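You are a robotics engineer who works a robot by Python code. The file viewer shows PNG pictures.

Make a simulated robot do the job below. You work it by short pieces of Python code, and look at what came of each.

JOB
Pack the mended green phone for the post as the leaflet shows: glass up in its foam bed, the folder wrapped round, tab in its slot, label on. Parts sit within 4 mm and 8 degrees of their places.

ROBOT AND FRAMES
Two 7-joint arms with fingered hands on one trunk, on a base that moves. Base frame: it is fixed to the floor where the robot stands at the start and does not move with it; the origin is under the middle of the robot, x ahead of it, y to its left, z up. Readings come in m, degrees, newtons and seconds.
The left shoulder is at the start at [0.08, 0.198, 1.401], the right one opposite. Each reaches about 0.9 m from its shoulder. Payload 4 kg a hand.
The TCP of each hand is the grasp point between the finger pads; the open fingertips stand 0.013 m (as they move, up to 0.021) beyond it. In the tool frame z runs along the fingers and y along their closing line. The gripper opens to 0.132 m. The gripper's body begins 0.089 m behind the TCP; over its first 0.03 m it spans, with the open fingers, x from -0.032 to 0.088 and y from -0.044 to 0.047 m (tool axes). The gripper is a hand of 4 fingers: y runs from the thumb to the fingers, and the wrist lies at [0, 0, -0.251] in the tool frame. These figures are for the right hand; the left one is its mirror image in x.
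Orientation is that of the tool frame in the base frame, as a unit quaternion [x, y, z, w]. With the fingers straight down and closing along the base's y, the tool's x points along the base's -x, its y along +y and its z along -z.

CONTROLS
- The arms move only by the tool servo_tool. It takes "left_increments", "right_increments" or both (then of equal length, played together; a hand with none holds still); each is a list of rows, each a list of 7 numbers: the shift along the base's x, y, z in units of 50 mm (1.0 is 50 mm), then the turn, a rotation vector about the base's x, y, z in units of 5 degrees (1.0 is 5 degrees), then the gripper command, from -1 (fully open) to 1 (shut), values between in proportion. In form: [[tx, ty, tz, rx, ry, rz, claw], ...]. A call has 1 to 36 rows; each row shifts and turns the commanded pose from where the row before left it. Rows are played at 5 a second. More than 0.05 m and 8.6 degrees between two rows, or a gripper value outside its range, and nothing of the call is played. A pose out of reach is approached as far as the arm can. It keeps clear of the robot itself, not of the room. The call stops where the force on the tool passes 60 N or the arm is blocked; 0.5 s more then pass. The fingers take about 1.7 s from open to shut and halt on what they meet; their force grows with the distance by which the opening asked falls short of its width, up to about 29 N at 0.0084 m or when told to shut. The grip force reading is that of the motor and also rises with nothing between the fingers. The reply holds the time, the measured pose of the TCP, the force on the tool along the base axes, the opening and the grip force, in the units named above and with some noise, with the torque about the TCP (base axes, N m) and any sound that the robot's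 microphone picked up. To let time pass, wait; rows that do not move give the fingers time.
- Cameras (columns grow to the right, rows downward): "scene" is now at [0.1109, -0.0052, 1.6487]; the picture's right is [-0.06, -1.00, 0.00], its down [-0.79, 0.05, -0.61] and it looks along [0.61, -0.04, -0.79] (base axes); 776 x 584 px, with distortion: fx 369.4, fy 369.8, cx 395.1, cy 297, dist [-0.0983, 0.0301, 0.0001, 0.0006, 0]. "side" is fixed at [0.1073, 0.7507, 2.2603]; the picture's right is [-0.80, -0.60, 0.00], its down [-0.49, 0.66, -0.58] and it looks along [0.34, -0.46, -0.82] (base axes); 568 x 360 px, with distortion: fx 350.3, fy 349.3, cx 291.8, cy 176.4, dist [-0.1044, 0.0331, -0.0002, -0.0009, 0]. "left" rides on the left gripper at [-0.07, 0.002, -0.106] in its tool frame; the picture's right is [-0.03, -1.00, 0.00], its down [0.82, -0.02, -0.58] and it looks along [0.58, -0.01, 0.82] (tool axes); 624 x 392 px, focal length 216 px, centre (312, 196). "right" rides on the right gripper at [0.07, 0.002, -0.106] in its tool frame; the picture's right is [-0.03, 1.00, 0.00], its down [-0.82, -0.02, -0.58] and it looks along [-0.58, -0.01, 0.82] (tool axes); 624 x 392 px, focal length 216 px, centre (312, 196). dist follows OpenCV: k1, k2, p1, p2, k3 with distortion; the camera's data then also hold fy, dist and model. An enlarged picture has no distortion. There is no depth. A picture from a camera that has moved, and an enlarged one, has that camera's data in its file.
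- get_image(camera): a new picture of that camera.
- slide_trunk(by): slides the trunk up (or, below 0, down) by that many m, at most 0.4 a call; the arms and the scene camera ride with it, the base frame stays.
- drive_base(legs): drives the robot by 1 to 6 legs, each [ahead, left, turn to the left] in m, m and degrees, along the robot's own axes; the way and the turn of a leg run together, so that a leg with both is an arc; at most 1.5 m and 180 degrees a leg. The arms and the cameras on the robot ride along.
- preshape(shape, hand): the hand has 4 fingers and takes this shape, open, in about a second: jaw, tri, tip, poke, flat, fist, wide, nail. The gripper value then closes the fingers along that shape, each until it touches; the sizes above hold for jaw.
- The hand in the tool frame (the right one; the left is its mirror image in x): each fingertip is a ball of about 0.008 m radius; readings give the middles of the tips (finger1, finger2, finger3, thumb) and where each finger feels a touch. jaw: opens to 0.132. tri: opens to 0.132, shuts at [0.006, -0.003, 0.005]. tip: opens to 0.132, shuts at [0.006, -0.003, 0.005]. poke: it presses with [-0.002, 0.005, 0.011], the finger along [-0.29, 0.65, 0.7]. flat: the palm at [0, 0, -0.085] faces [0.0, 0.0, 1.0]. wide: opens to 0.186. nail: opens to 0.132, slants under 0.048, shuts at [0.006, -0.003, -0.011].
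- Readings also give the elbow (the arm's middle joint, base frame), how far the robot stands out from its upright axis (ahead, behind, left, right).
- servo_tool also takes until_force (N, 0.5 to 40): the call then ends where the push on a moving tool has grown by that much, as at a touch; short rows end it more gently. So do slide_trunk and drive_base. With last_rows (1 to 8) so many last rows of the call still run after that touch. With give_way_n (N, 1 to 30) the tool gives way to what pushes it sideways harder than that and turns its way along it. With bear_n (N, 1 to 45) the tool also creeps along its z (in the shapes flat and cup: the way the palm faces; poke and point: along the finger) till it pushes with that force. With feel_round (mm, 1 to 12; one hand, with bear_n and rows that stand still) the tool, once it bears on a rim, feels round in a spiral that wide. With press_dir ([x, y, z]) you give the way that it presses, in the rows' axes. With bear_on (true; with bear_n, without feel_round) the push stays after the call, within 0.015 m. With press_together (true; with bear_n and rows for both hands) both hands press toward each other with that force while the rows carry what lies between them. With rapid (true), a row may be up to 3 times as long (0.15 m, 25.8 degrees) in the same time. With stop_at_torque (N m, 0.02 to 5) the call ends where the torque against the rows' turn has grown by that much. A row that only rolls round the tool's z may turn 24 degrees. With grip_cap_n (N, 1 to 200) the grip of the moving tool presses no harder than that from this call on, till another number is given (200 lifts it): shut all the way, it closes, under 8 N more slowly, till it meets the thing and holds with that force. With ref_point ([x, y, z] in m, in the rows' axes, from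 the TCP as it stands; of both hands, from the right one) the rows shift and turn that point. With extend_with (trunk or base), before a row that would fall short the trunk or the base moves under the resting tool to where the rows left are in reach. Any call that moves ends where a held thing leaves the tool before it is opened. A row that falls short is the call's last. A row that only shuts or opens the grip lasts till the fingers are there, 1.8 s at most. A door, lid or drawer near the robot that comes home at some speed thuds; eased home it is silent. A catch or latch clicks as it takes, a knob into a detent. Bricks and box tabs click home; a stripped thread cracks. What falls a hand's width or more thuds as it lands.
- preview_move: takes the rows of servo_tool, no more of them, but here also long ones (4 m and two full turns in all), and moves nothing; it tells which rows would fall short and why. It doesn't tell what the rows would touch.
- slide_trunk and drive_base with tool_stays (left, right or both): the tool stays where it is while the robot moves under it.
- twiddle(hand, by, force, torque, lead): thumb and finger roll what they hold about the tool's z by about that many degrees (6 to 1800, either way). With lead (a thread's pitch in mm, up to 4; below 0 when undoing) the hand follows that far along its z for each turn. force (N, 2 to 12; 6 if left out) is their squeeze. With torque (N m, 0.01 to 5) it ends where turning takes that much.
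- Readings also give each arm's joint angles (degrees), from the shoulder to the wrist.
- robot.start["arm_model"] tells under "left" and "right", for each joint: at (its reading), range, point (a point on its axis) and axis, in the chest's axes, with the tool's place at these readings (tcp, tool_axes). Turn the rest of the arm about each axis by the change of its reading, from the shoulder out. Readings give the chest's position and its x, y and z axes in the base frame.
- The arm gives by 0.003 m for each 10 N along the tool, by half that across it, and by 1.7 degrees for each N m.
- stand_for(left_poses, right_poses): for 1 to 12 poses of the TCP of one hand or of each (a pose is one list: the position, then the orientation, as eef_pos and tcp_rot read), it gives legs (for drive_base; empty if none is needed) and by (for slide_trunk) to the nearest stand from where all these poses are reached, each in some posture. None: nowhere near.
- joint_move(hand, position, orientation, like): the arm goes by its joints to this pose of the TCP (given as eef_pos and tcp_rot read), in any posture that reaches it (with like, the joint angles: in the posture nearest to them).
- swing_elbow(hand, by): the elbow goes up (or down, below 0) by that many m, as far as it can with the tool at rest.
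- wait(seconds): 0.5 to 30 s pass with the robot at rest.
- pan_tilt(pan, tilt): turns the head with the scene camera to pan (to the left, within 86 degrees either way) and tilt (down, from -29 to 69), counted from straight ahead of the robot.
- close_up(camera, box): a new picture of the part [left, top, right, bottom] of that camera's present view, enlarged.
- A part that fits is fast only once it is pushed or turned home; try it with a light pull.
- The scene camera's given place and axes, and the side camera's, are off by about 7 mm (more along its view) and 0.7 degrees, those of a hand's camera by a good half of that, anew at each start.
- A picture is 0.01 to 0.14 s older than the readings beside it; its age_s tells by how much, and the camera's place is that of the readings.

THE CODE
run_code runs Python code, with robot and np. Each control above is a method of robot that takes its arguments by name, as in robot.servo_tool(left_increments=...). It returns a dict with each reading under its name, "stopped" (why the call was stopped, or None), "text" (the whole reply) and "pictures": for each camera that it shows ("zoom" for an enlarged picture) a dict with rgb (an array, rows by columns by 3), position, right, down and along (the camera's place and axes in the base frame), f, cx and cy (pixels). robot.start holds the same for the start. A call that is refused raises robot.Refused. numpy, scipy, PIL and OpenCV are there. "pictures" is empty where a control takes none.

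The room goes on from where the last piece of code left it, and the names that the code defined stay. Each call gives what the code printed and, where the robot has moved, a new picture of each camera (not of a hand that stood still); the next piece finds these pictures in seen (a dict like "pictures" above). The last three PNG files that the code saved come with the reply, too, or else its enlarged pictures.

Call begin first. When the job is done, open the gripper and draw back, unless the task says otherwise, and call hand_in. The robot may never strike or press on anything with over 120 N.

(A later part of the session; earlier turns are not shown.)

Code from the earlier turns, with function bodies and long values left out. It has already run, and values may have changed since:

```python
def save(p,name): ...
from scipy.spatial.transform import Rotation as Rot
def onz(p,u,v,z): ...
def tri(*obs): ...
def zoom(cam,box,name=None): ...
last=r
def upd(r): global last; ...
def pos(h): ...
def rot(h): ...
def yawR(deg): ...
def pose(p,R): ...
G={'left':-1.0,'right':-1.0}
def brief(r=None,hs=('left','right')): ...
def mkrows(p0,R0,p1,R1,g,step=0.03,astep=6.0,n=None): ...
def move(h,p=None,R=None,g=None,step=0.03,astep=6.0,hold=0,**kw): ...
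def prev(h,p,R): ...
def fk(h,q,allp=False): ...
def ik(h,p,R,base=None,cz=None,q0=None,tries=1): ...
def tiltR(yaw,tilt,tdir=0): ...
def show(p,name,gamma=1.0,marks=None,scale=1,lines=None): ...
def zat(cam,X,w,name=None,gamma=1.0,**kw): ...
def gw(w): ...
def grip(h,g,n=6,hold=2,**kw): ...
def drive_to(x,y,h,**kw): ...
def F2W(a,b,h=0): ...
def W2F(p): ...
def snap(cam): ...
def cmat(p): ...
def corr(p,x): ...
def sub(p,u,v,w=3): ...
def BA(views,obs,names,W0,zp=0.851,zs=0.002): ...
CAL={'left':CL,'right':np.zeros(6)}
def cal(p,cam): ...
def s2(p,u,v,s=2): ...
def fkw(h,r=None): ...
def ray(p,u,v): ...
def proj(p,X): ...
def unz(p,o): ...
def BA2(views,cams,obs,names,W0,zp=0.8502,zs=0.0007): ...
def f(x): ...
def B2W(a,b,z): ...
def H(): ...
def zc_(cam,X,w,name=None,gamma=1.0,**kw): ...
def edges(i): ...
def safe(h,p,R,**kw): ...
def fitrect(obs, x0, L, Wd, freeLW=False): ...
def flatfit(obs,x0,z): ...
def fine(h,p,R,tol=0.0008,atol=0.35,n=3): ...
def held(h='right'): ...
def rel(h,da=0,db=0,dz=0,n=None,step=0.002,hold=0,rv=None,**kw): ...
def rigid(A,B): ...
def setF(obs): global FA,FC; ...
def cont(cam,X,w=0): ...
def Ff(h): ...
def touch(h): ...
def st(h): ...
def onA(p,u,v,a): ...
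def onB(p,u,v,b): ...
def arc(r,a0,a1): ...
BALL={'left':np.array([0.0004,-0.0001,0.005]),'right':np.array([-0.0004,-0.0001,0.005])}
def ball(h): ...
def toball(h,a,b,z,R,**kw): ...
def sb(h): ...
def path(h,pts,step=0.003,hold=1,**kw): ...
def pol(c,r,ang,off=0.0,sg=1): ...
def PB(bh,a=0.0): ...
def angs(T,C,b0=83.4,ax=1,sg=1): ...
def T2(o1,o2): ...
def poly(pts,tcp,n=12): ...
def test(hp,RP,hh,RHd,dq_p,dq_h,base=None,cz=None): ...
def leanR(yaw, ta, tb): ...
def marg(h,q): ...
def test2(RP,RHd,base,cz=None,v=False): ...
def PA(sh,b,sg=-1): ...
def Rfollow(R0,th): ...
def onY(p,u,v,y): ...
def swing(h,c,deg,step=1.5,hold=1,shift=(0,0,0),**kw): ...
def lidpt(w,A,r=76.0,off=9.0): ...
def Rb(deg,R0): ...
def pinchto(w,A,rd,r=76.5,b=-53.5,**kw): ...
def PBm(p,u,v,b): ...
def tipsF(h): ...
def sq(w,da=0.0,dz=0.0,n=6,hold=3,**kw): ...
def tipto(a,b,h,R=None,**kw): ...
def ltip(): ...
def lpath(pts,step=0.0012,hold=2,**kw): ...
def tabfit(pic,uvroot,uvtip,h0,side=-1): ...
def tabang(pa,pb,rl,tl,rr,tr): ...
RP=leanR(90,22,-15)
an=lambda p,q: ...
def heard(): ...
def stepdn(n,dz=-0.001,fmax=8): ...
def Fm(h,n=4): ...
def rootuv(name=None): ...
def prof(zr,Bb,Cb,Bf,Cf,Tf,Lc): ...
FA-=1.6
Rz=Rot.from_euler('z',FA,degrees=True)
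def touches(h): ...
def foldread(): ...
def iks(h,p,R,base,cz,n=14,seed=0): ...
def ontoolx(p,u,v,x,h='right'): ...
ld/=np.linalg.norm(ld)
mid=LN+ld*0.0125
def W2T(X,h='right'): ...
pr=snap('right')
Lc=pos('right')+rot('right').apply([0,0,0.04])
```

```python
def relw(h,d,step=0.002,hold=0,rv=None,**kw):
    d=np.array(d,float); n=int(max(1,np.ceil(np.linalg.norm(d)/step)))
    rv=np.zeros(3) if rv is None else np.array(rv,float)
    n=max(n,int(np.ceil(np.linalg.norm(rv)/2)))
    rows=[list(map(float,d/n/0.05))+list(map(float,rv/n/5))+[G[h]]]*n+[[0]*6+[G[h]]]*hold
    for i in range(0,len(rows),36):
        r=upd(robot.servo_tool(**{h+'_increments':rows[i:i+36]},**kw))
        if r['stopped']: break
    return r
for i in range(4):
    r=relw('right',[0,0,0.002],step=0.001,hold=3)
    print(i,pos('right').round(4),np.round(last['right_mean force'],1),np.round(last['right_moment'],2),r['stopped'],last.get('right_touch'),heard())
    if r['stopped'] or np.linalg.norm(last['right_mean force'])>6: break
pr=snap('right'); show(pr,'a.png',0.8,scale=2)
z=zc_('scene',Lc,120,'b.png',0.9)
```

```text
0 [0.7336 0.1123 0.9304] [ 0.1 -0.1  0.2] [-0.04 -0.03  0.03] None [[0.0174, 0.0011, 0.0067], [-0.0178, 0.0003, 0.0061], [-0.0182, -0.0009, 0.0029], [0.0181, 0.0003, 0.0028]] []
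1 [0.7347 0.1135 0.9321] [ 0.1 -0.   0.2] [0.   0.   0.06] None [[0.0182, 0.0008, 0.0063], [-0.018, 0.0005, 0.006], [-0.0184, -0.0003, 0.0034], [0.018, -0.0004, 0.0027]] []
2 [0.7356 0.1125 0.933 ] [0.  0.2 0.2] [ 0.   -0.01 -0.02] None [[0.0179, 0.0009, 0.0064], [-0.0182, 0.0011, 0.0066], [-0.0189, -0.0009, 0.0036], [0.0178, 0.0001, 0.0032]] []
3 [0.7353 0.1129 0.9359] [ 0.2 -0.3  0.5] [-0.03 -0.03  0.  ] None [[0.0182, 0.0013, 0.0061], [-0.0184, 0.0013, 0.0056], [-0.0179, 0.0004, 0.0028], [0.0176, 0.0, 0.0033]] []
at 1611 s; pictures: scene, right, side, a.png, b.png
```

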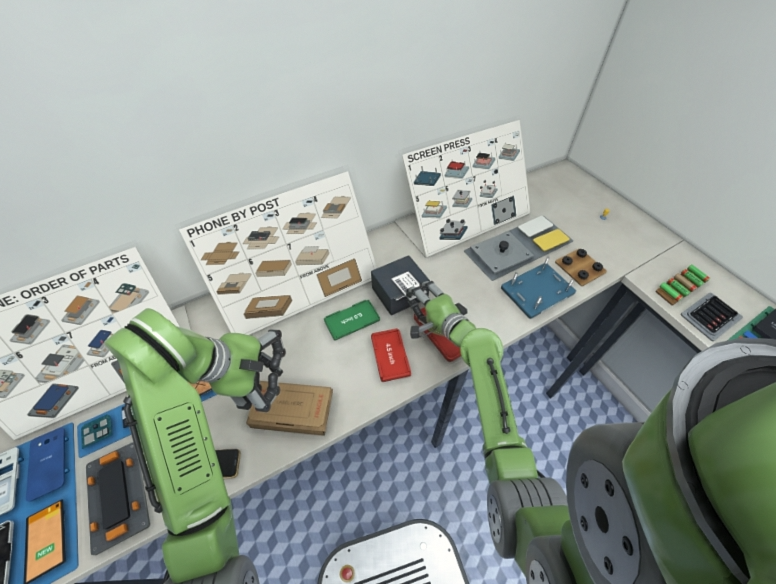

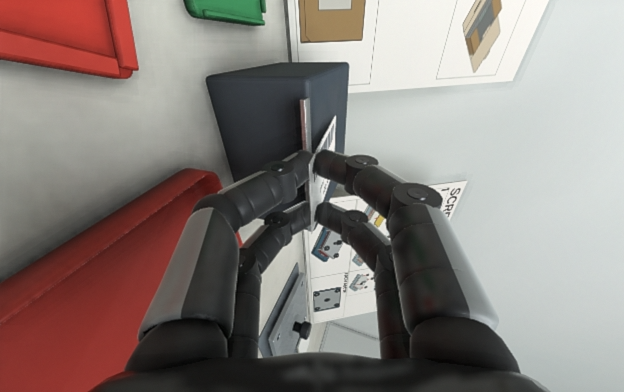

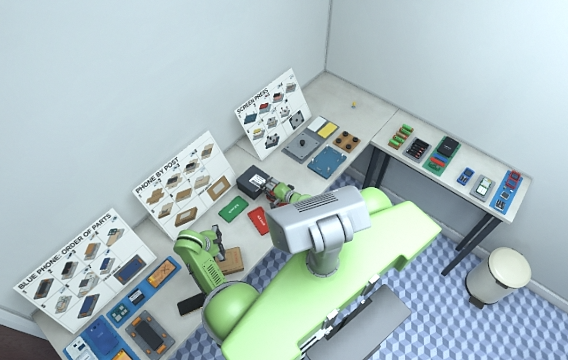

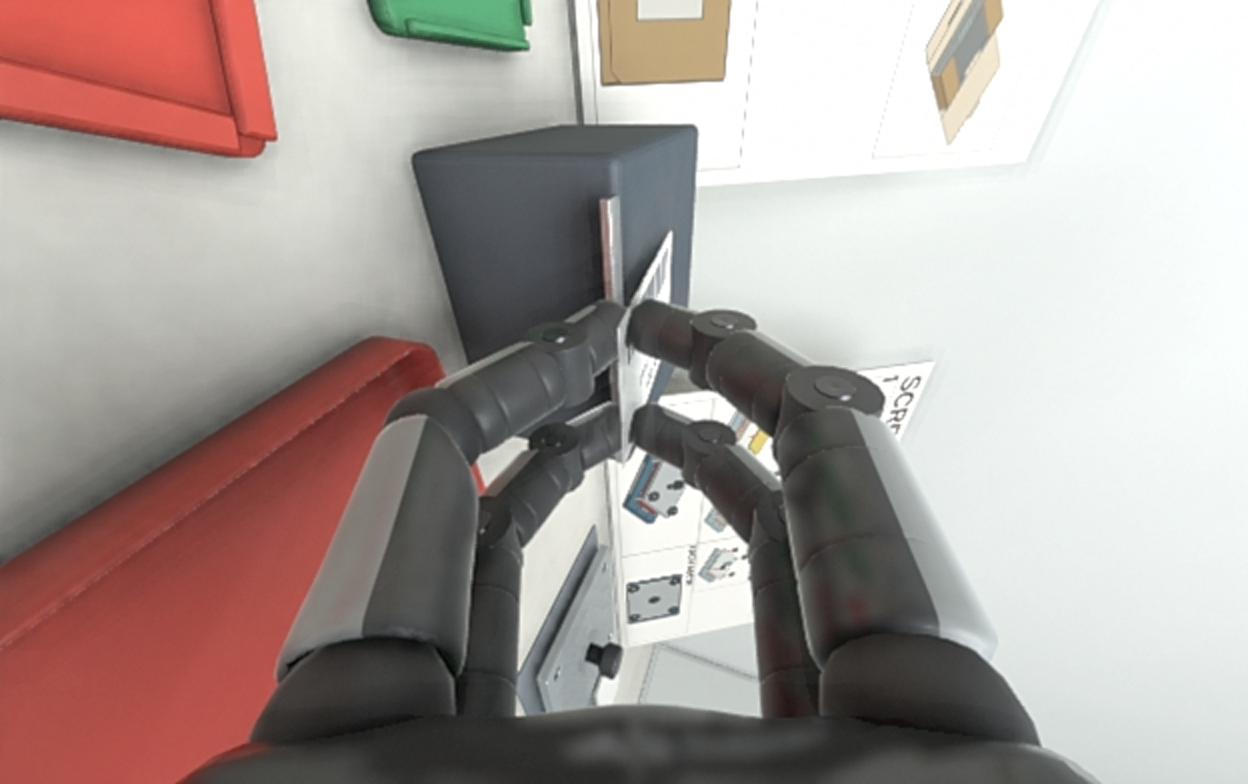

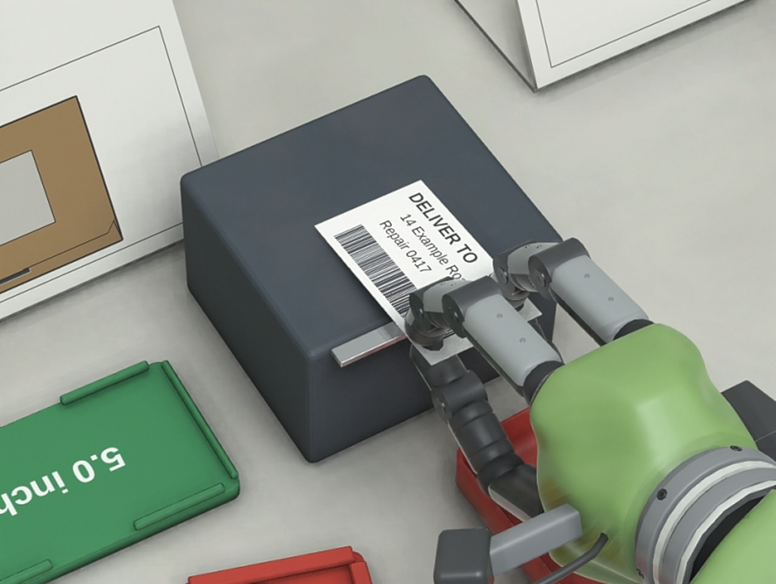

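```python
for i in range(5):
    r=relw('right',[0,0,0.003],step=0.001,hold=3)
    print(i,pos('right').round(4),np.round(last['right_mean force'],1),np.round(last['right_moment'],2),r['stopped'],last.get('right_touch'),heard())
    if r['stopped'] or np.linalg.norm(last['right_mean force'])>4: break
pr=snap('right'); show(pr,'a.png',0.8,scale=2)
z=zc_('scene',Lc,120,'b.png',0.9)
```

```text
0 [0.7348 0.1135 0.9391] [-0.3  0.5  0.2] [-0.01 -0.04  0.01] None [[0.0181, 0.0008, 0.0052], [-0.0177, 0.0014, 0.0048], [-0.0182, 0.0, 0.0034], [0.0179, 0.0, 0.0034]] []
1 [0.7352 0.1136 0.9418] [ 0.2 -0.3 -0.1] [ 0.   -0.02 -0.01] None [[0.0182, 0.0015, 0.0048], [-0.0177, -0.0009, 0.005], [-0.0189, 0.0002, 0.004], [0.0178, 0.0004, 0.0048]] []
2 [0.7354 0.1136 0.9448] [-0.1 -0.   0.3] [-0.03 -0.01  0.01] None [[0.018, 0.0011, 0.0057], [-0.0191, 0.0005, 0.005], [-0.018, 0.0001, 0.0041], [0.0179, -0.0001, 0.0041]] []
3 [0.7366 0.1129 0.9464] [-0.1 -0.4  0.3] [ 0.01  0.   -0.01] None [[0.0182, 0.0, 0.0049], [-0.018, -0.0005, 0.0061], [-0.0184, 0.0003, 0.0033], [0.0182, 0.0001, 0.0042]] []
4 [0.7345 0.1135 0.9497] [-0.  -0.2  0. ] [ 0.    0.01 -0.04] None [[0.0173, 0.0019, 0.0047], [-0.0177, -0.0001, 0.005], [-0.0182, 0.0006, 0.0037], [0.0185, -0.0002, 0.0041]] []
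at 1618 s; pictures: scene, right, side, a.png, b.png
```

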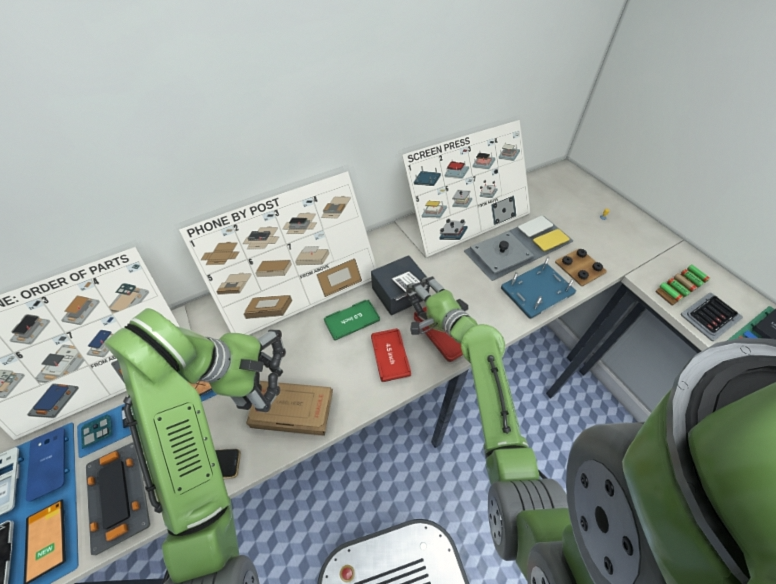

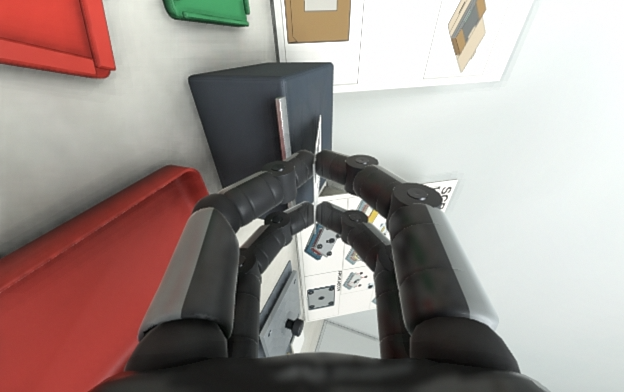

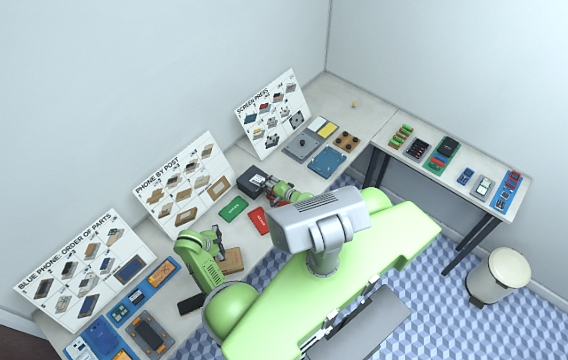

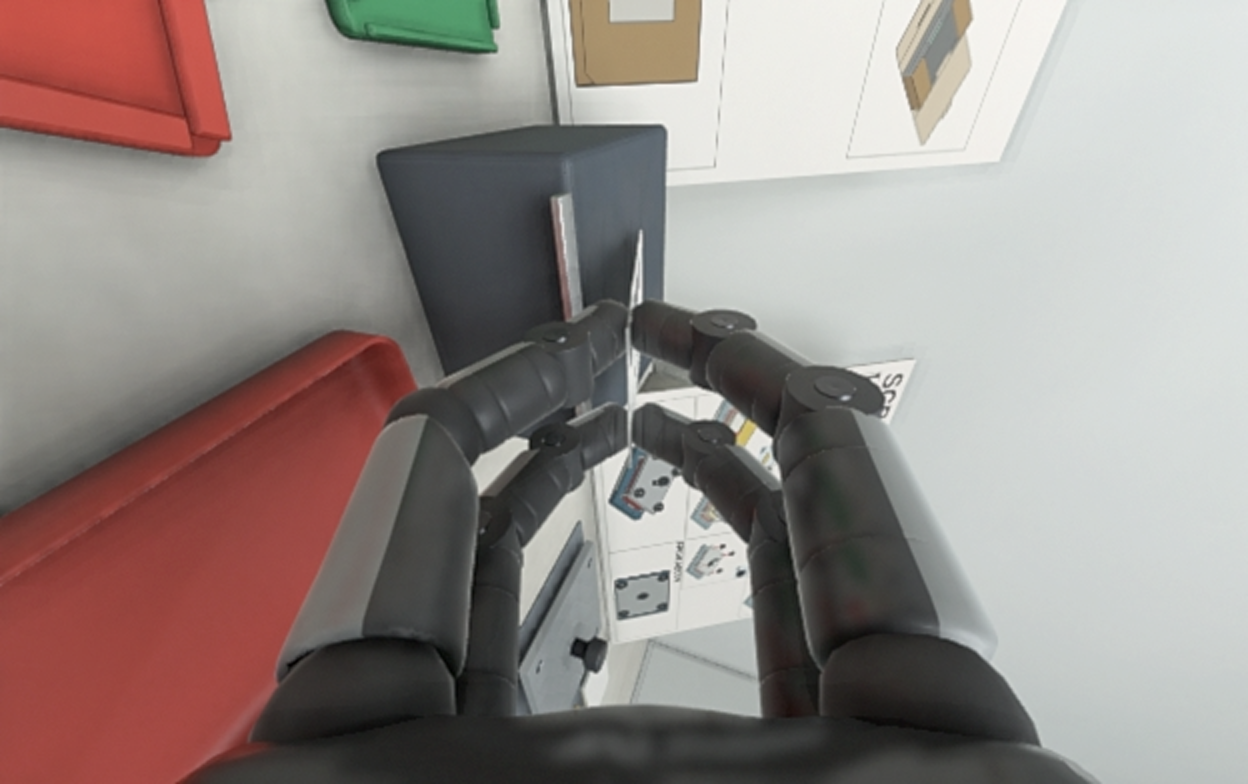

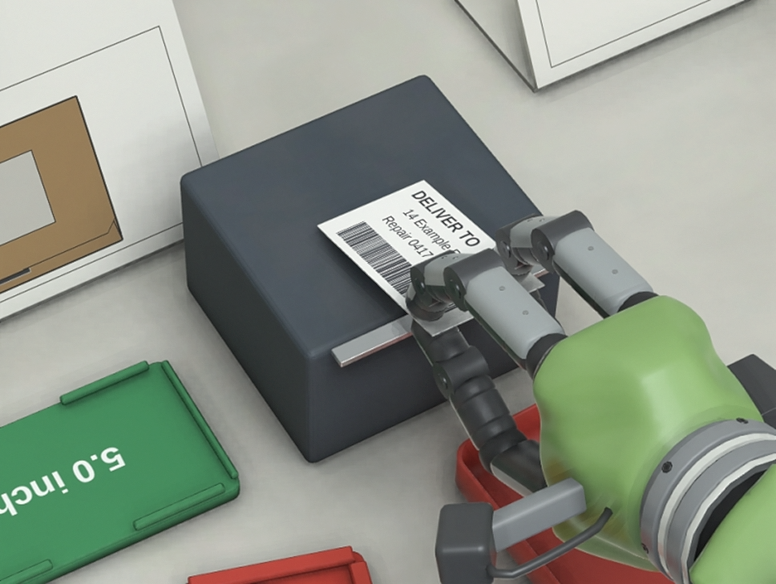

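```python
for i in range(5):
    r=relw('right',[0,0,0.005],step=0.0017,hold=3)
    print(i,pos('right').round(4),np.round(last['right_mean force'],1),np.round(last['right_moment'],2),r['stopped'],last.get('right_touch'),heard())
    if r['stopped'] or np.linalg.norm(last['right_mean force'])>4: break
pr=snap('right'); show(pr,'a.png',0.8,scale=2)
Lc=pos('right')+rot('right').apply([0,0,0.04])
z=zc_('scene',Lc,120,'b.png',0.9)
z2=zc_('side',Lc,70,'c.png',0.9)
```

```text
0 [0.7357 0.1142 0.9559] [ 0.2 -0.   0.2] [-0.02  0.03  0.02] None [[0.0188, 0.0006, 0.0054], [-0.0173, 0.0001, 0.0054], [-0.0182, -0.0002, 0.0036], [0.0183, 0.0, 0.0046]] []
1 [0.736  0.1113 0.9608] [ 0.1  0.  -0.3] [-0.01  0.01  0.01] None [[0.0192, 0.0001, 0.0053], [-0.0178, 0.0, 0.0028], [-0.0191, 0.0, 0.004], [0.0182, 0.0006, 0.0039]] []
2 [0.7362 0.1124 0.9661] [ 0.2  0.  -0.2] [-0.04  0.01 -0.02] None [[0.0191, 0.0005, 0.0052], [-0.018, -0.0005, 0.0041], [-0.0194, -0.0002, 0.0049], [0.0176, -0.0005, 0.0041]] []
3 [0.7358 0.1122 0.9714] [0.  0.1 0.2] [ 0.   -0.01 -0.01] None [[0.0191, 0.0011, 0.0055], [-0.0172, -0.0005, 0.0051], [-0.019, 0.0001, 0.0035], [0.0182, -0.0001, 0.0044]] []
4 [0.7344 0.1135 0.9768] [ 0.1  0.2 -0.2] [ 0.   -0.01  0.  ] None [[0.0181, 0.0004, 0.0056], [-0.018, 0.001, 0.0052], [-0.0174, 0.0001, 0.0044], [0.0178, -0.0001, 0.0039]] []
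at 1624 s; pictures: scene, right, side, a.png, b.png, c.png
```

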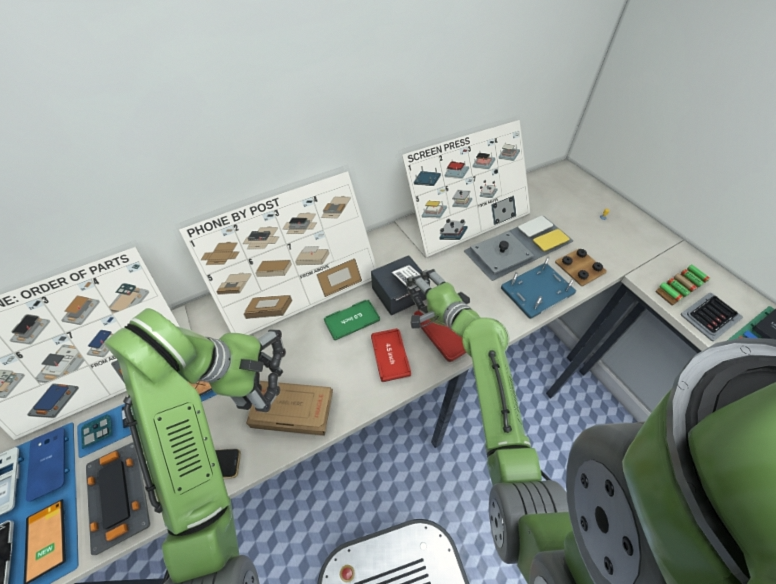

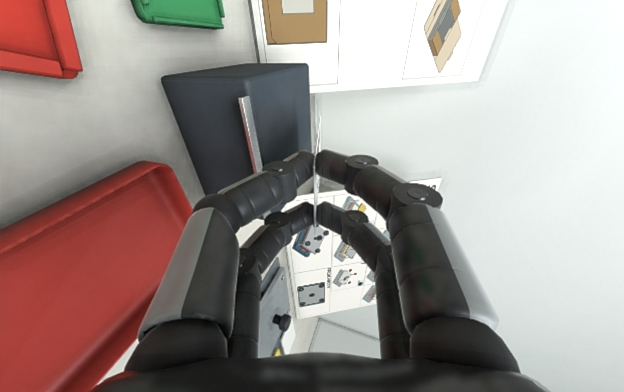

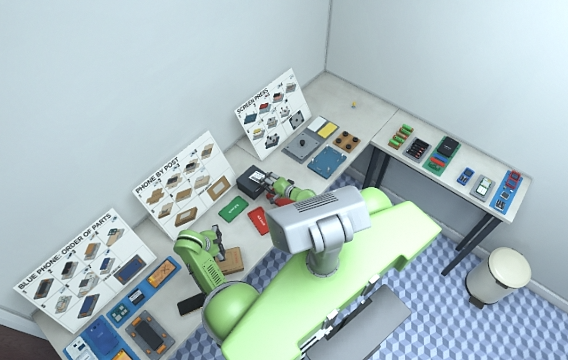

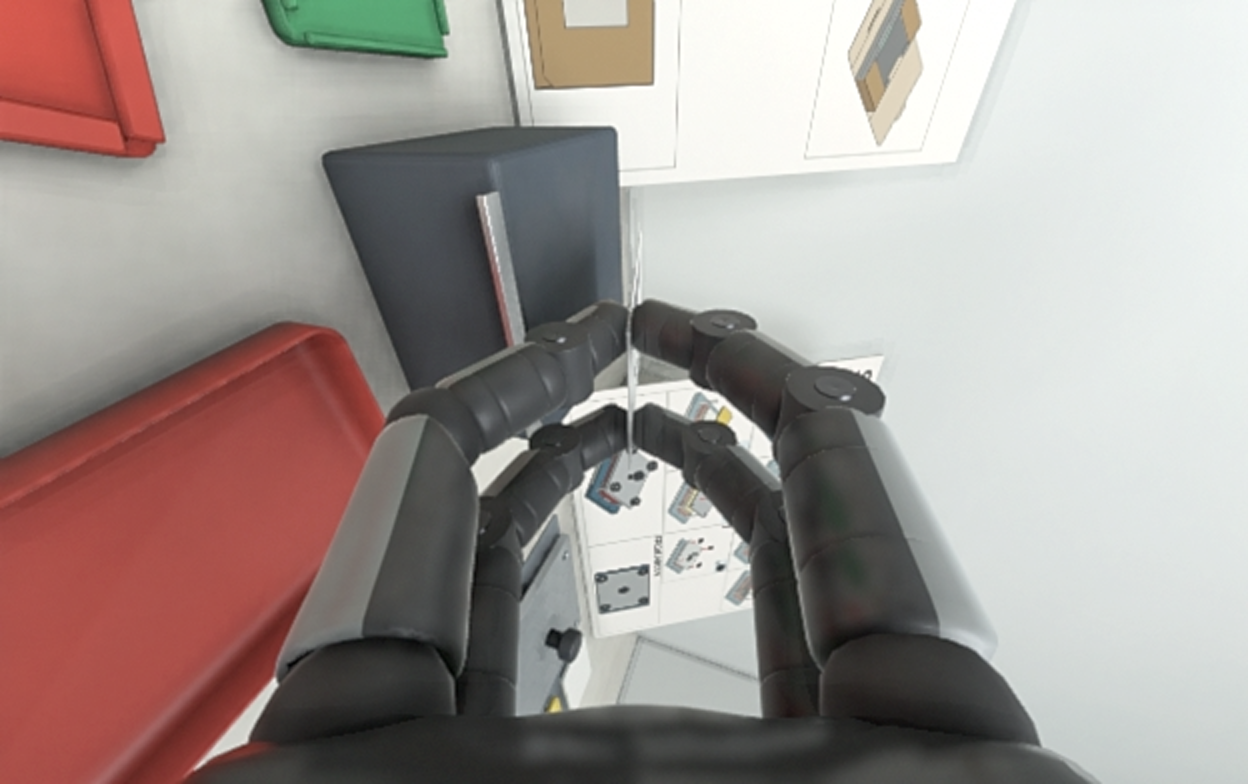

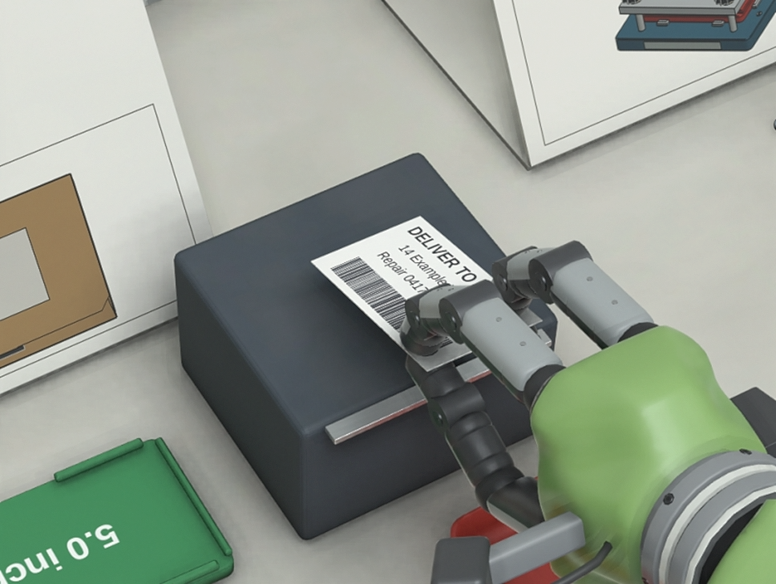

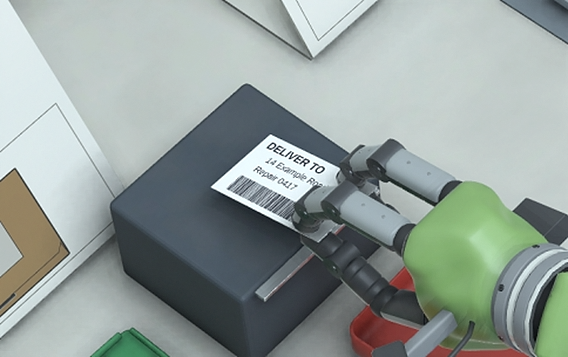

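```python
print('left R in F'); print((Rz.inv()*rot('left')).as_matrix().round(2))
pl=snap('left'); print('cam',(W2F(pl['position'])*1000).round(), Rz.inv().apply(pl['along']).round(2))
print('ball',(ball('left')*1000).round(1), BALL)
print(last['left_fingertips']); print(tipsF('left'))
print(last['left_joint angles'], last['right_joint angles'])
tgt=F2W(-0.01,0.12,0.17)-RP.apply(BALL['left'])
print(prev('left',tgt,RP))
RPL=tiltR(FA,64,FA+90); print((Rz.inv()*RPL).as_matrix().round(2))
print(prev('right',pos('right')+[0,0,0.04],rot('right')))
show(pl,'a.png',0.9,scale=2)
```

```text
left R in F
[[-0.1  -0.93  0.36]
 [-0.96  0.   -0.26]
 [ 0.24 -0.37 -0.9 ]]
cam [-41.  73. 293.] [ 0.25 -0.77 -0.59]
ball [ -7.5 -22.  211.3] {'left': array([-0.0002,  0.0001,  0.0047]), 'right': array([-0.0001, -0.0003,  0.005 ])}
[[-0.0175, 0.0107, -0.0327], [0.0188, 0.0112, -0.0331], [0.0182, -0.0108, -0.0324], [0.0003, 0.0, 0.0061]]
[[-29.    4.5 236.7]
 [-33.2 -30.4 245.7]
 [-12.4 -30.  253.1]
 [ -7.  -22.8 210.2]]
[-1.4, -23.6, 55.5, 97.5, 143.9, 147.6, -71.7] [15.9, -21.3, 40.4, 70.8, 62.4, -39.1, -47.5]
every row is in reach
left fingertips at the last pose, as now bent (base frame): [[0.726, 0.63, 1.045], [0.704, 0.603, 1.053], [0.721, 0.592, 1.061], [0.73, 0.595, 1.018]]
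[[-1.   -0.    0.  ]
 [ 0.    0.44  0.9 ]
 [-0.    0.9  -0.44]]
every row is in reach
right fingertips at the last pose, as now bent (base frame): [[0.743, 0.13, 1.021], [0.74, 0.094, 1.02], [0.736, 0.094, 1.009], [0.738, 0.13, 1.01]]
at 1624 s; pictures: scene, side, a.png
```

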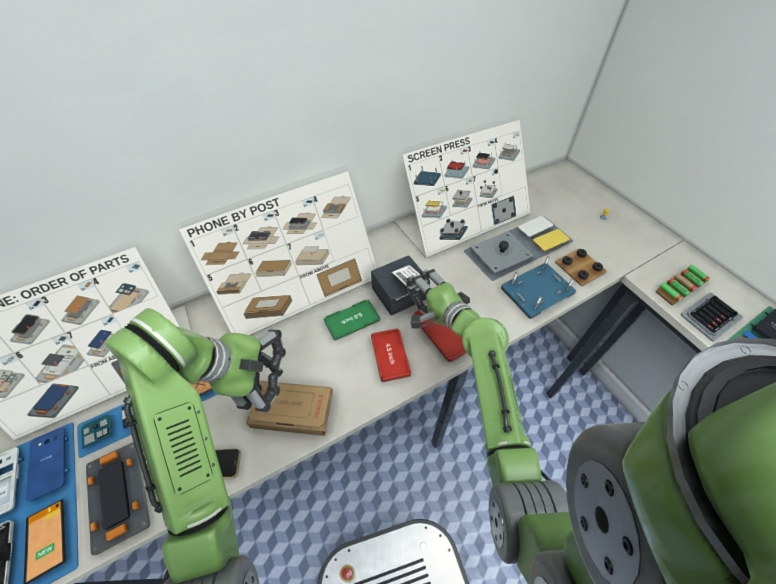

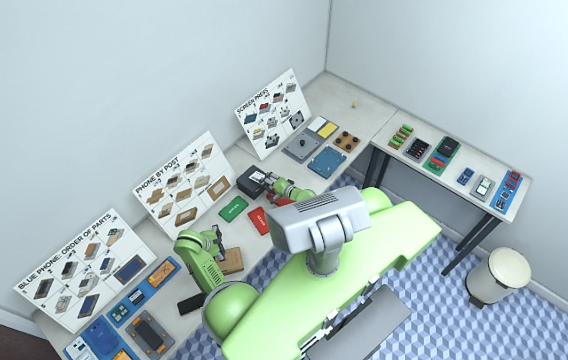

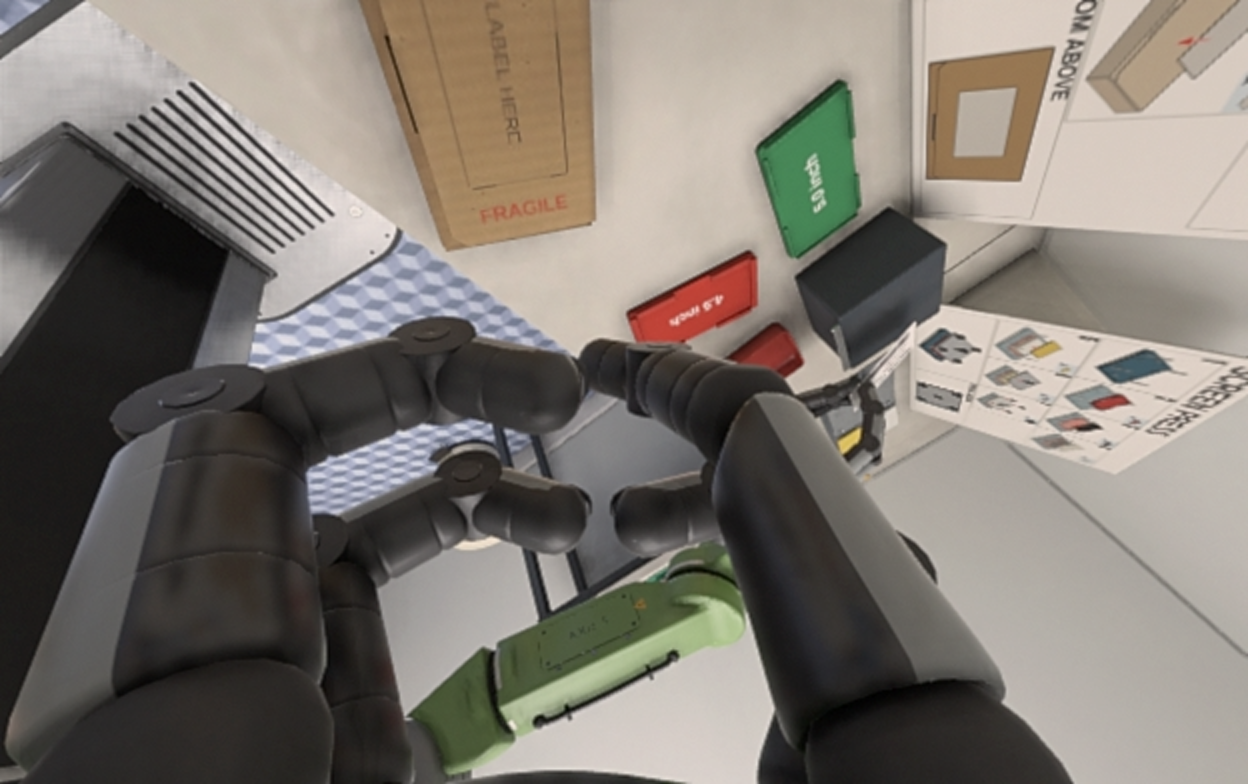

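```python
toball('left',-0.005,0.10,0.20,RP,step=0.02)
toball('left',-0.005,0.10,0.13,RP,step=0.02,hold=3)
FR=np.array([F2W(*(np.array(c)/1000)) for c in [(32.4,48.7,31.0),(-24.1,47.9,33),(-25.2,-49.8,33),(31.4,-49.1,31.0)]])
zs=zc_('scene',F2W(0,0,0.03),100,'a.png',0.9,marks=FR)
zl=zc_('left',F2W(0,0,0.03),220,'b.png',0.9,marks=FR)
print(proj(zs,FR).round(1)); print(proj(zl,FR).round(1))
```

```text
[[303.5 162.1]
 [246.1 345.4]
 [580.8 379.3]
 [624.1 192.9]]
[[377.5  92.8]
 [225.8 119.9]
 [247.2 286.3]
 [361.4 255.8]]
at 1627 s; pictures: scene, left, side, a.png, b.png
```

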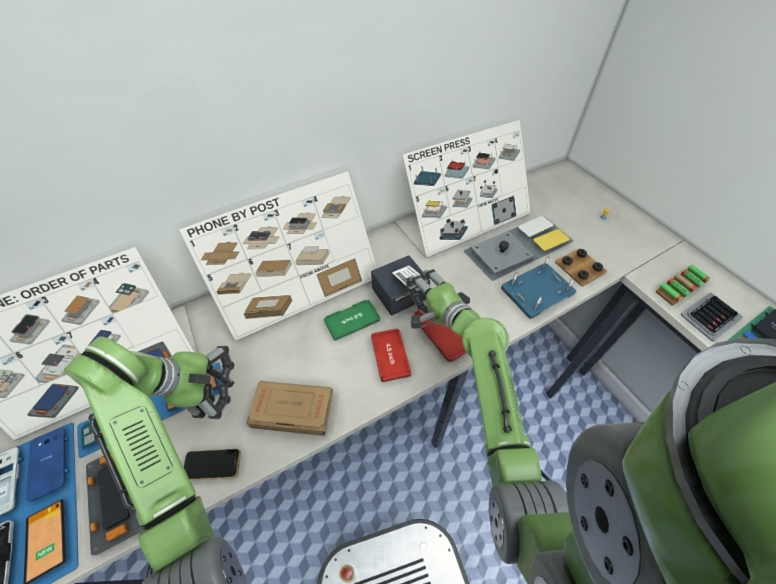

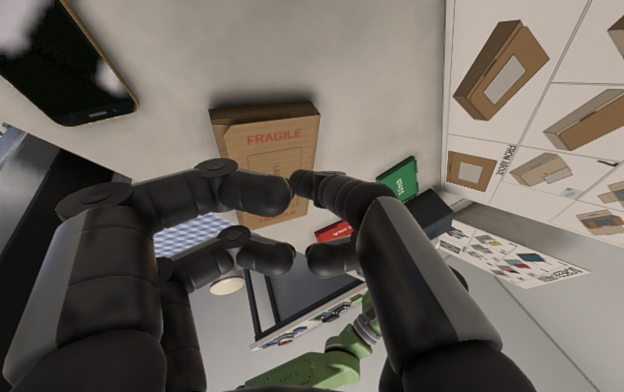

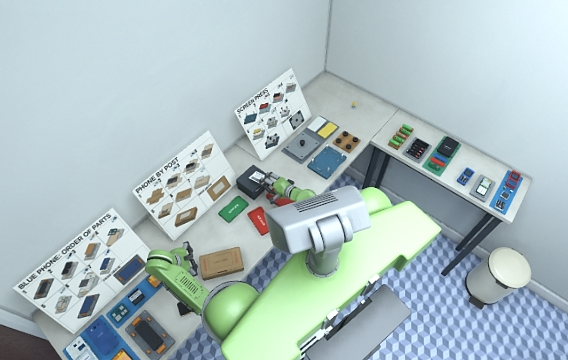

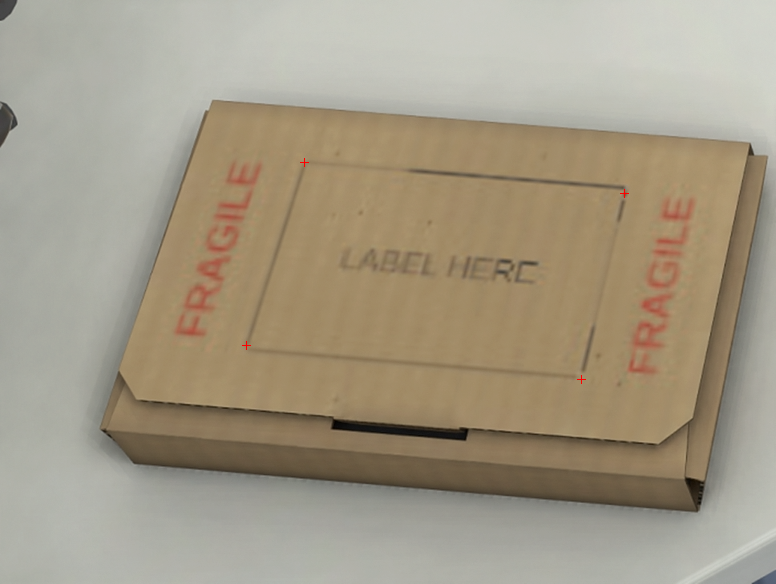

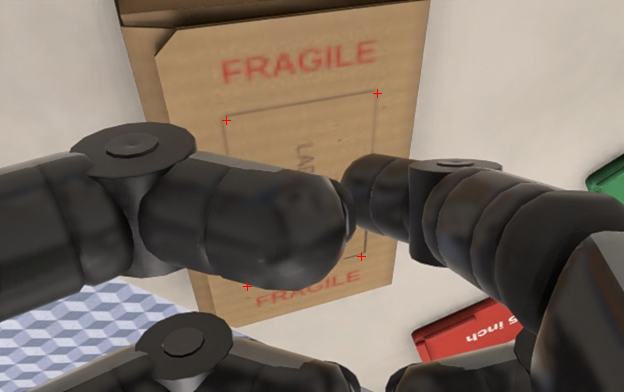

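```python
p0=pos('right'); p1=p0+[0,0,0.03]; p2=F2W(0.0036,-0.06,0.135); p3=F2W(0.0036,-0.03,0.068); p4=F2W(0.0036,-0.036,0.048)
def prevs(h,pts):
    rows=[];p,R=pos(h),rot(h)
    for q,Q in pts:
        rows+=mkrows(p,R,np.array(q),Q,G[h],0.05,8); p,R=np.array(q),Q
    print(len(rows))
    return robot.preview_move(**{h+'_increments':rows})['text']
print(prevs('right',[(p1,rot('right')),(p2,RPL),(p3,RPL),(p4,RPL),(F2W(0.0036,-0.08,0.055),RPL)]))
print(last['robot x, y, heading'], last['chest position'], last['right_elbow'])
```

```text
12
every row is in reach
right fingertips at the last pose, as now bent (base frame): [[0.61, 0.445, 0.908], [0.638, 0.422, 0.908], [0.635, 0.417, 0.897], [0.607, 0.44, 0.898]]
[0.1873, 0.5052, -15.2] [0.1879, 0.5068, 1.4022] [0.2366, 0.2835, 1.0986]
at 1627 s; pictures: scene, side
```

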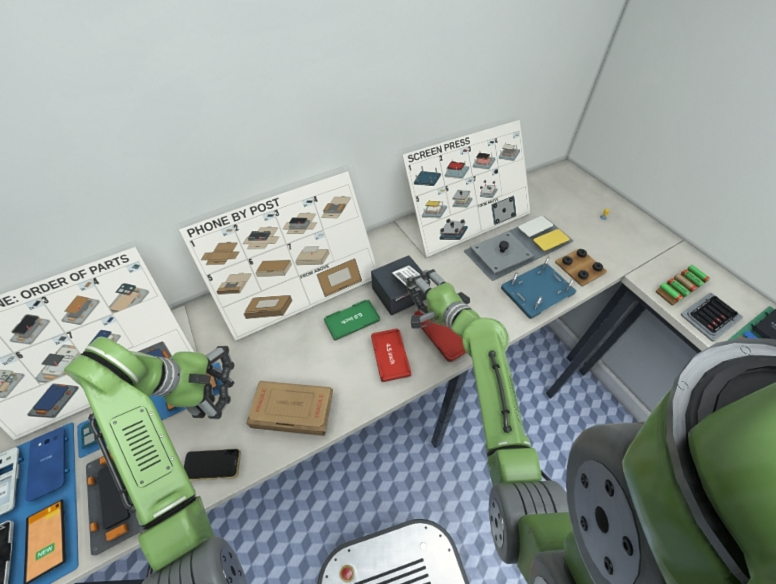

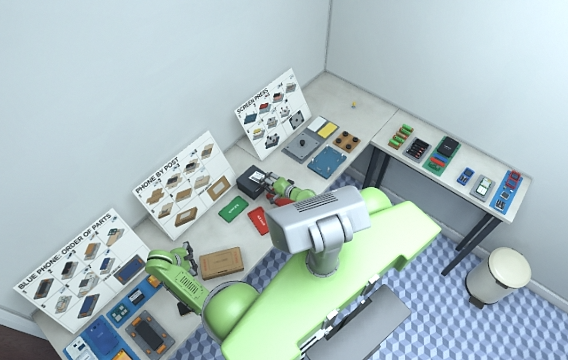

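```python
safe('right',p1,rot('right'),step=0.008)
R0=rot('right'); q0=pos('right')
from scipy.spatial.transform import Slerp
sl=Slerp([0,1],Rot.concatenate([R0,RPL]))
for s in (0.25,0.5):
    r=safe('right',q0+(p2-q0)*s,sl(s),step=0.012,astep=2.5,hold=1)
    print(s,pos('right').round(3),last['right_joint angles'],last['right_elbow'],last.get('right_touch'),r['stopped'],np.round(last['right_force'],1))
```

```text
0.25 [0.709 0.197 1.001] [13.3, -30.0, 44.9, 79.9, 68.0, -53.5, -46.3] [0.2062, 0.2993, 1.1047] [[0.0177, 0.0013, 0.0056], [-0.0176, 0.0001, 0.0053], [-0.0182, 0.0001, 0.0044], [0.0176, 0.0003, 0.0039]] None [-0.4  0.3 -0.1]
0.5 [0.683 0.278 0.996] [8.7, -33.6, 44.9, 83.3, 74.8, -63.9, -49.3] [0.1892, 0.3058, 1.1051] [[0.018, 0.0009, 0.0047], [-0.0181, 0.0003, 0.0048], [-0.0185, 0.0002, 0.0042], [0.0186, -0.0006, 0.0036]] None [ 0.2  0.5 -0.5]
at 1633 s; pictures: scene, right, side
```

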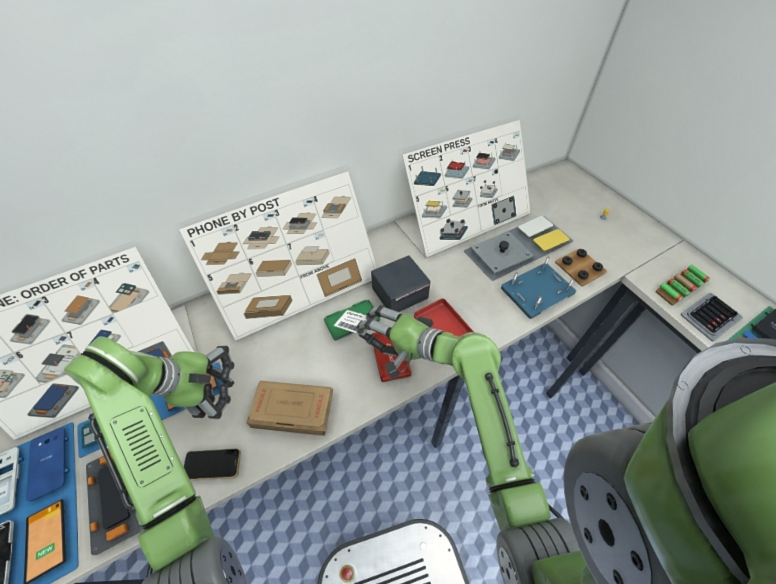

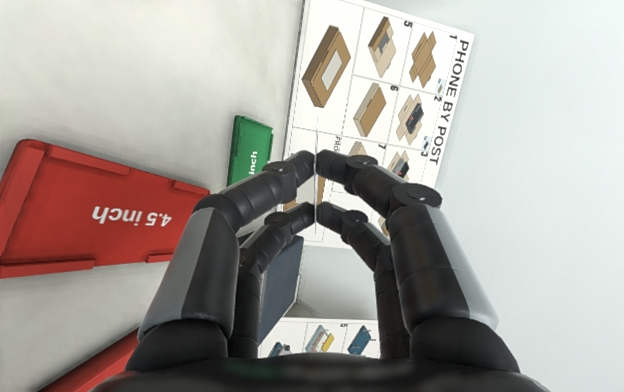

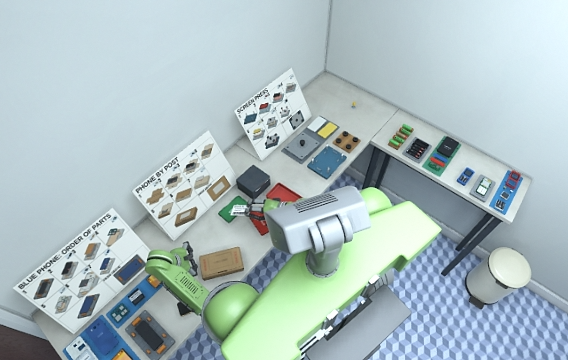

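```python
for s in (0.75,1.0):
    r=safe('right',q0+(p2-q0)*s,sl(s),step=0.012,astep=2.5,hold=1)
    print(s,pos('right').round(3),last['right_joint angles'],last['right_elbow'],last.get('right_touch'),r['stopped'],np.round(last['right_force'],1))
Lc=pos('right')+rot('right').apply([0,0,0.04])
zs=zc_('scene',Lc,110,'a.png',0.9)
zl=zc_('left',Lc,220,'b.png',0.9)
```

```text
0.75 [0.658 0.362 0.989] [1.3, -34.8, 44.9, 84.2, 78.5, -70.9, -50.6] [0.1795, 0.3039, 1.1063] [[0.018, 0.0, 0.0052], [-0.0181, 0.0002, 0.0052], [-0.0178, -0.0001, 0.0043], [0.0181, 0.0004, 0.0041]] None [-0.7 -0.5  0. ]
1.0 [0.629 0.444 0.984] [-8.5, -34.2, 45.5, 83.5, 79.9, -76.6, -49.2] [0.1882, 0.3004, 1.1049] [[0.0176, 0.0013, 0.0044], [-0.0183, -0.0016, 0.0034], [-0.018, 0.0002, 0.0045], [0.0178, -0.0012, 0.0047]] None [ 0.9 -0.9 -0.1]
at 1638 s; pictures: scene, right, side, a.png, b.png
```

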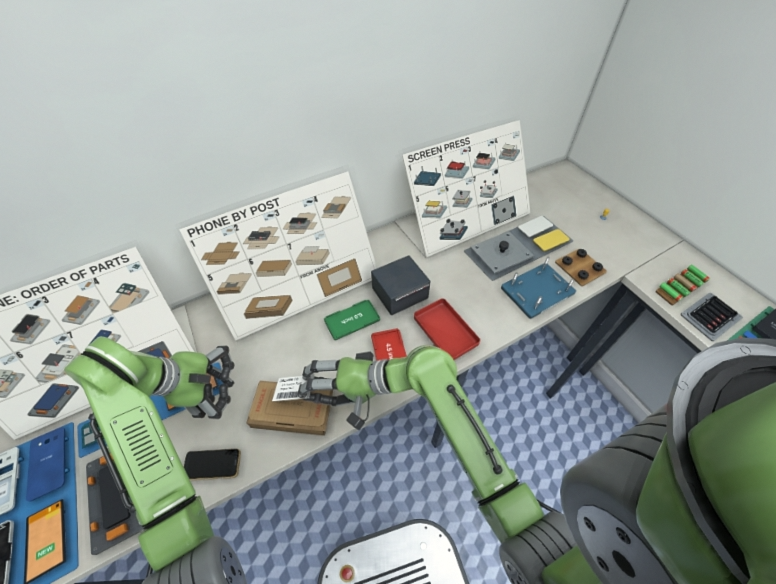

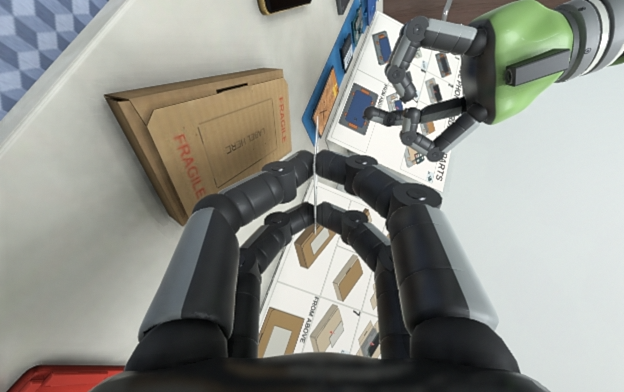

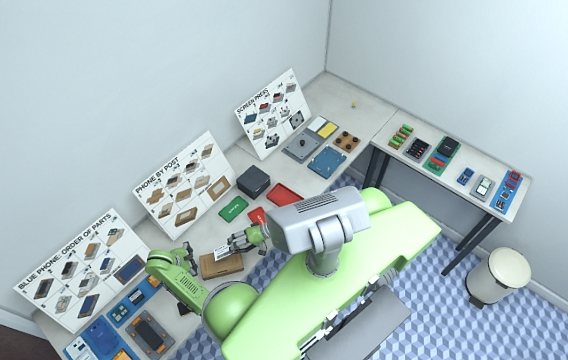

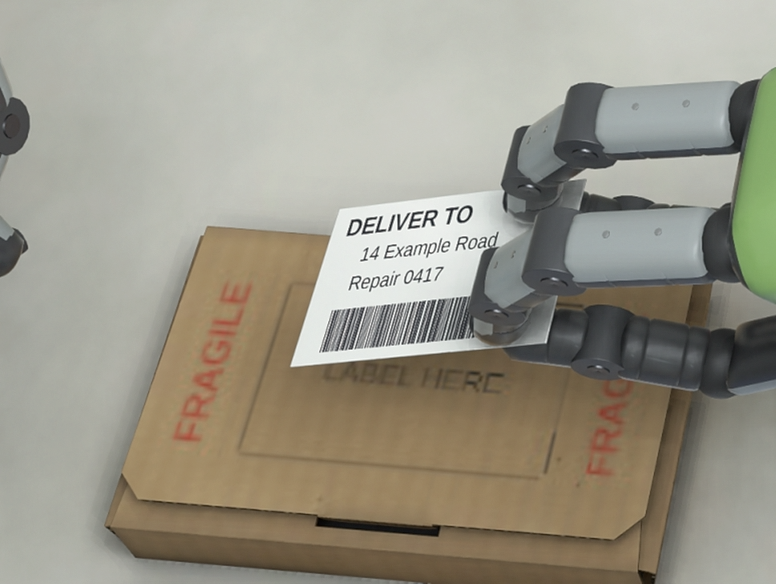

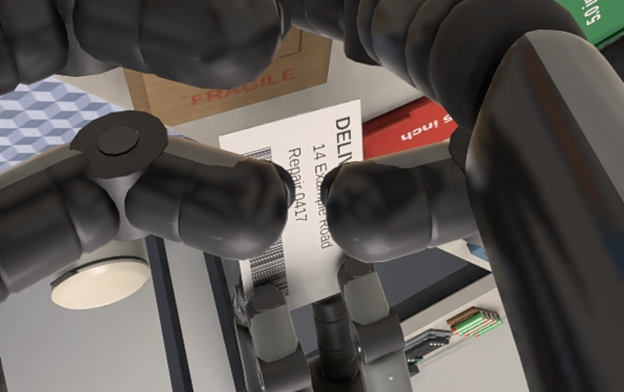

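```python
def ontool(p,u,v,y0=0.0003,sl_=0.0,h='right'):
    o,d=ray(p,u,v); R=rot(h); o=R.inv().apply(o-pos(h)); d=R.inv().apply(d)
    # plane y = y0+sl_*(z-0.005)
    t=(y0+sl_*(o[2]-0.005)-o[1])/(d[1]-sl_*d[2]); return ((o+t*d)*1000).round(1)
for nm,(a,b) in {'BL':((339,208),(360,99)),'FL':((290.5,366.5),(220,135))}.items():
    X,e=tri((zs,*a),(zl,*b)); print(nm,(W2F(X)*1000).round(1),W2T(X),e)
for nm,a in {'BL':(339,208),'FL':(290.5,366.5),'FR':(545.5,344),'BR':(585,180)}.items():
    print(nm,ontool(zs,*a,sl_=0.02))
print((Rz.inv()*rot('right')).as_matrix().round(3))
zr=zc_('right',Lc,130,'a.png',1.0)
print(zr['tp'] if 'tp' in zr else '', CAL.keys())
```

```text
BL [ 28.1  12.9 102.3] [-26.6   4.   81.2] [0.0004, 0.0004]
FL [-21.6  13.  102.1] [23.1  4.  81.8] [0.0001, 0.0001]
BL [-28.3   1.9  83.6]
FL [21.9  1.9 84. ]
FR [23.8  0.  -7.9]
BR [-25.9   0.   -8.3]
[[-1.    -0.003 -0.006]
 [-0.007  0.437  0.899]
 [-0.     0.899 -0.437]]
[0.6286 0.4441 0.9842] dict_keys(['left', 'right', 'scene'])
at 1638 s; pictures: a.png
```

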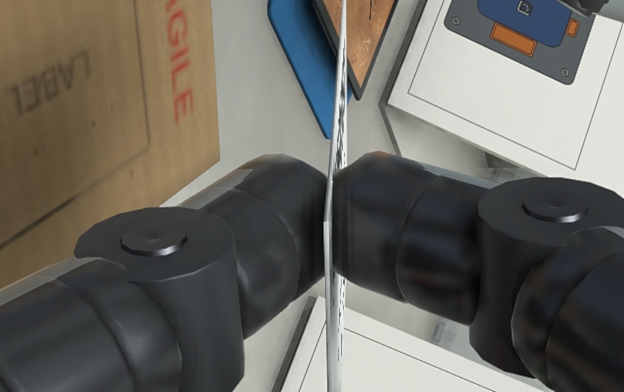

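```python
EDGE=np.array([-0.00175,0.004,0.0815])
RPL2=Rot.from_rotvec(np.radians(1.5)*Rz.apply([0,1,0]))*RPL
def toedge(a,b,z,R,**kw): return safe('right',F2W(a,b,z)-R.apply(EDGE),R,**kw)
def edge(): return (W2F(pos('right')+rot('right').apply(EDGE))*1000).round(1)
toedge(0.0038,0.0444,0.075,RPL2,step=0.008,astep=1)
toedge(0.0038,0.0444,0.041,RPL2,step=0.004,hold=4)
print(edge(), Ff('right'), last.get('right_touch'), last['right_joint angles'], last['right_elbow'])
zs=zc_('scene',F2W(0.003,0.01,0.035),66,'a.png',0.9)
zl=zc_('left',F2W(0.003,0.044,0.035),110,'b.png',0.9)
zr=zc_('right',F2W(0.003,0.01,0.035),260,'c.png',0.9)
```

```text
[ 3.8 45.  40.3] [0.4 0.2 0.1] [[0.0178, 0.001, 0.0044], [-0.0177, -0.0005, 0.0051], [-0.0179, 0.0006, 0.0043], [0.0176, 0.0003, 0.0038]] [-13.5, -25.3, 37.6, 73.2, 79.3, -66.1, -57.2] [0.2109, 0.2951, 1.0958]
at 1642 s; pictures: scene, right, side, a.png, b.png, c.png
```

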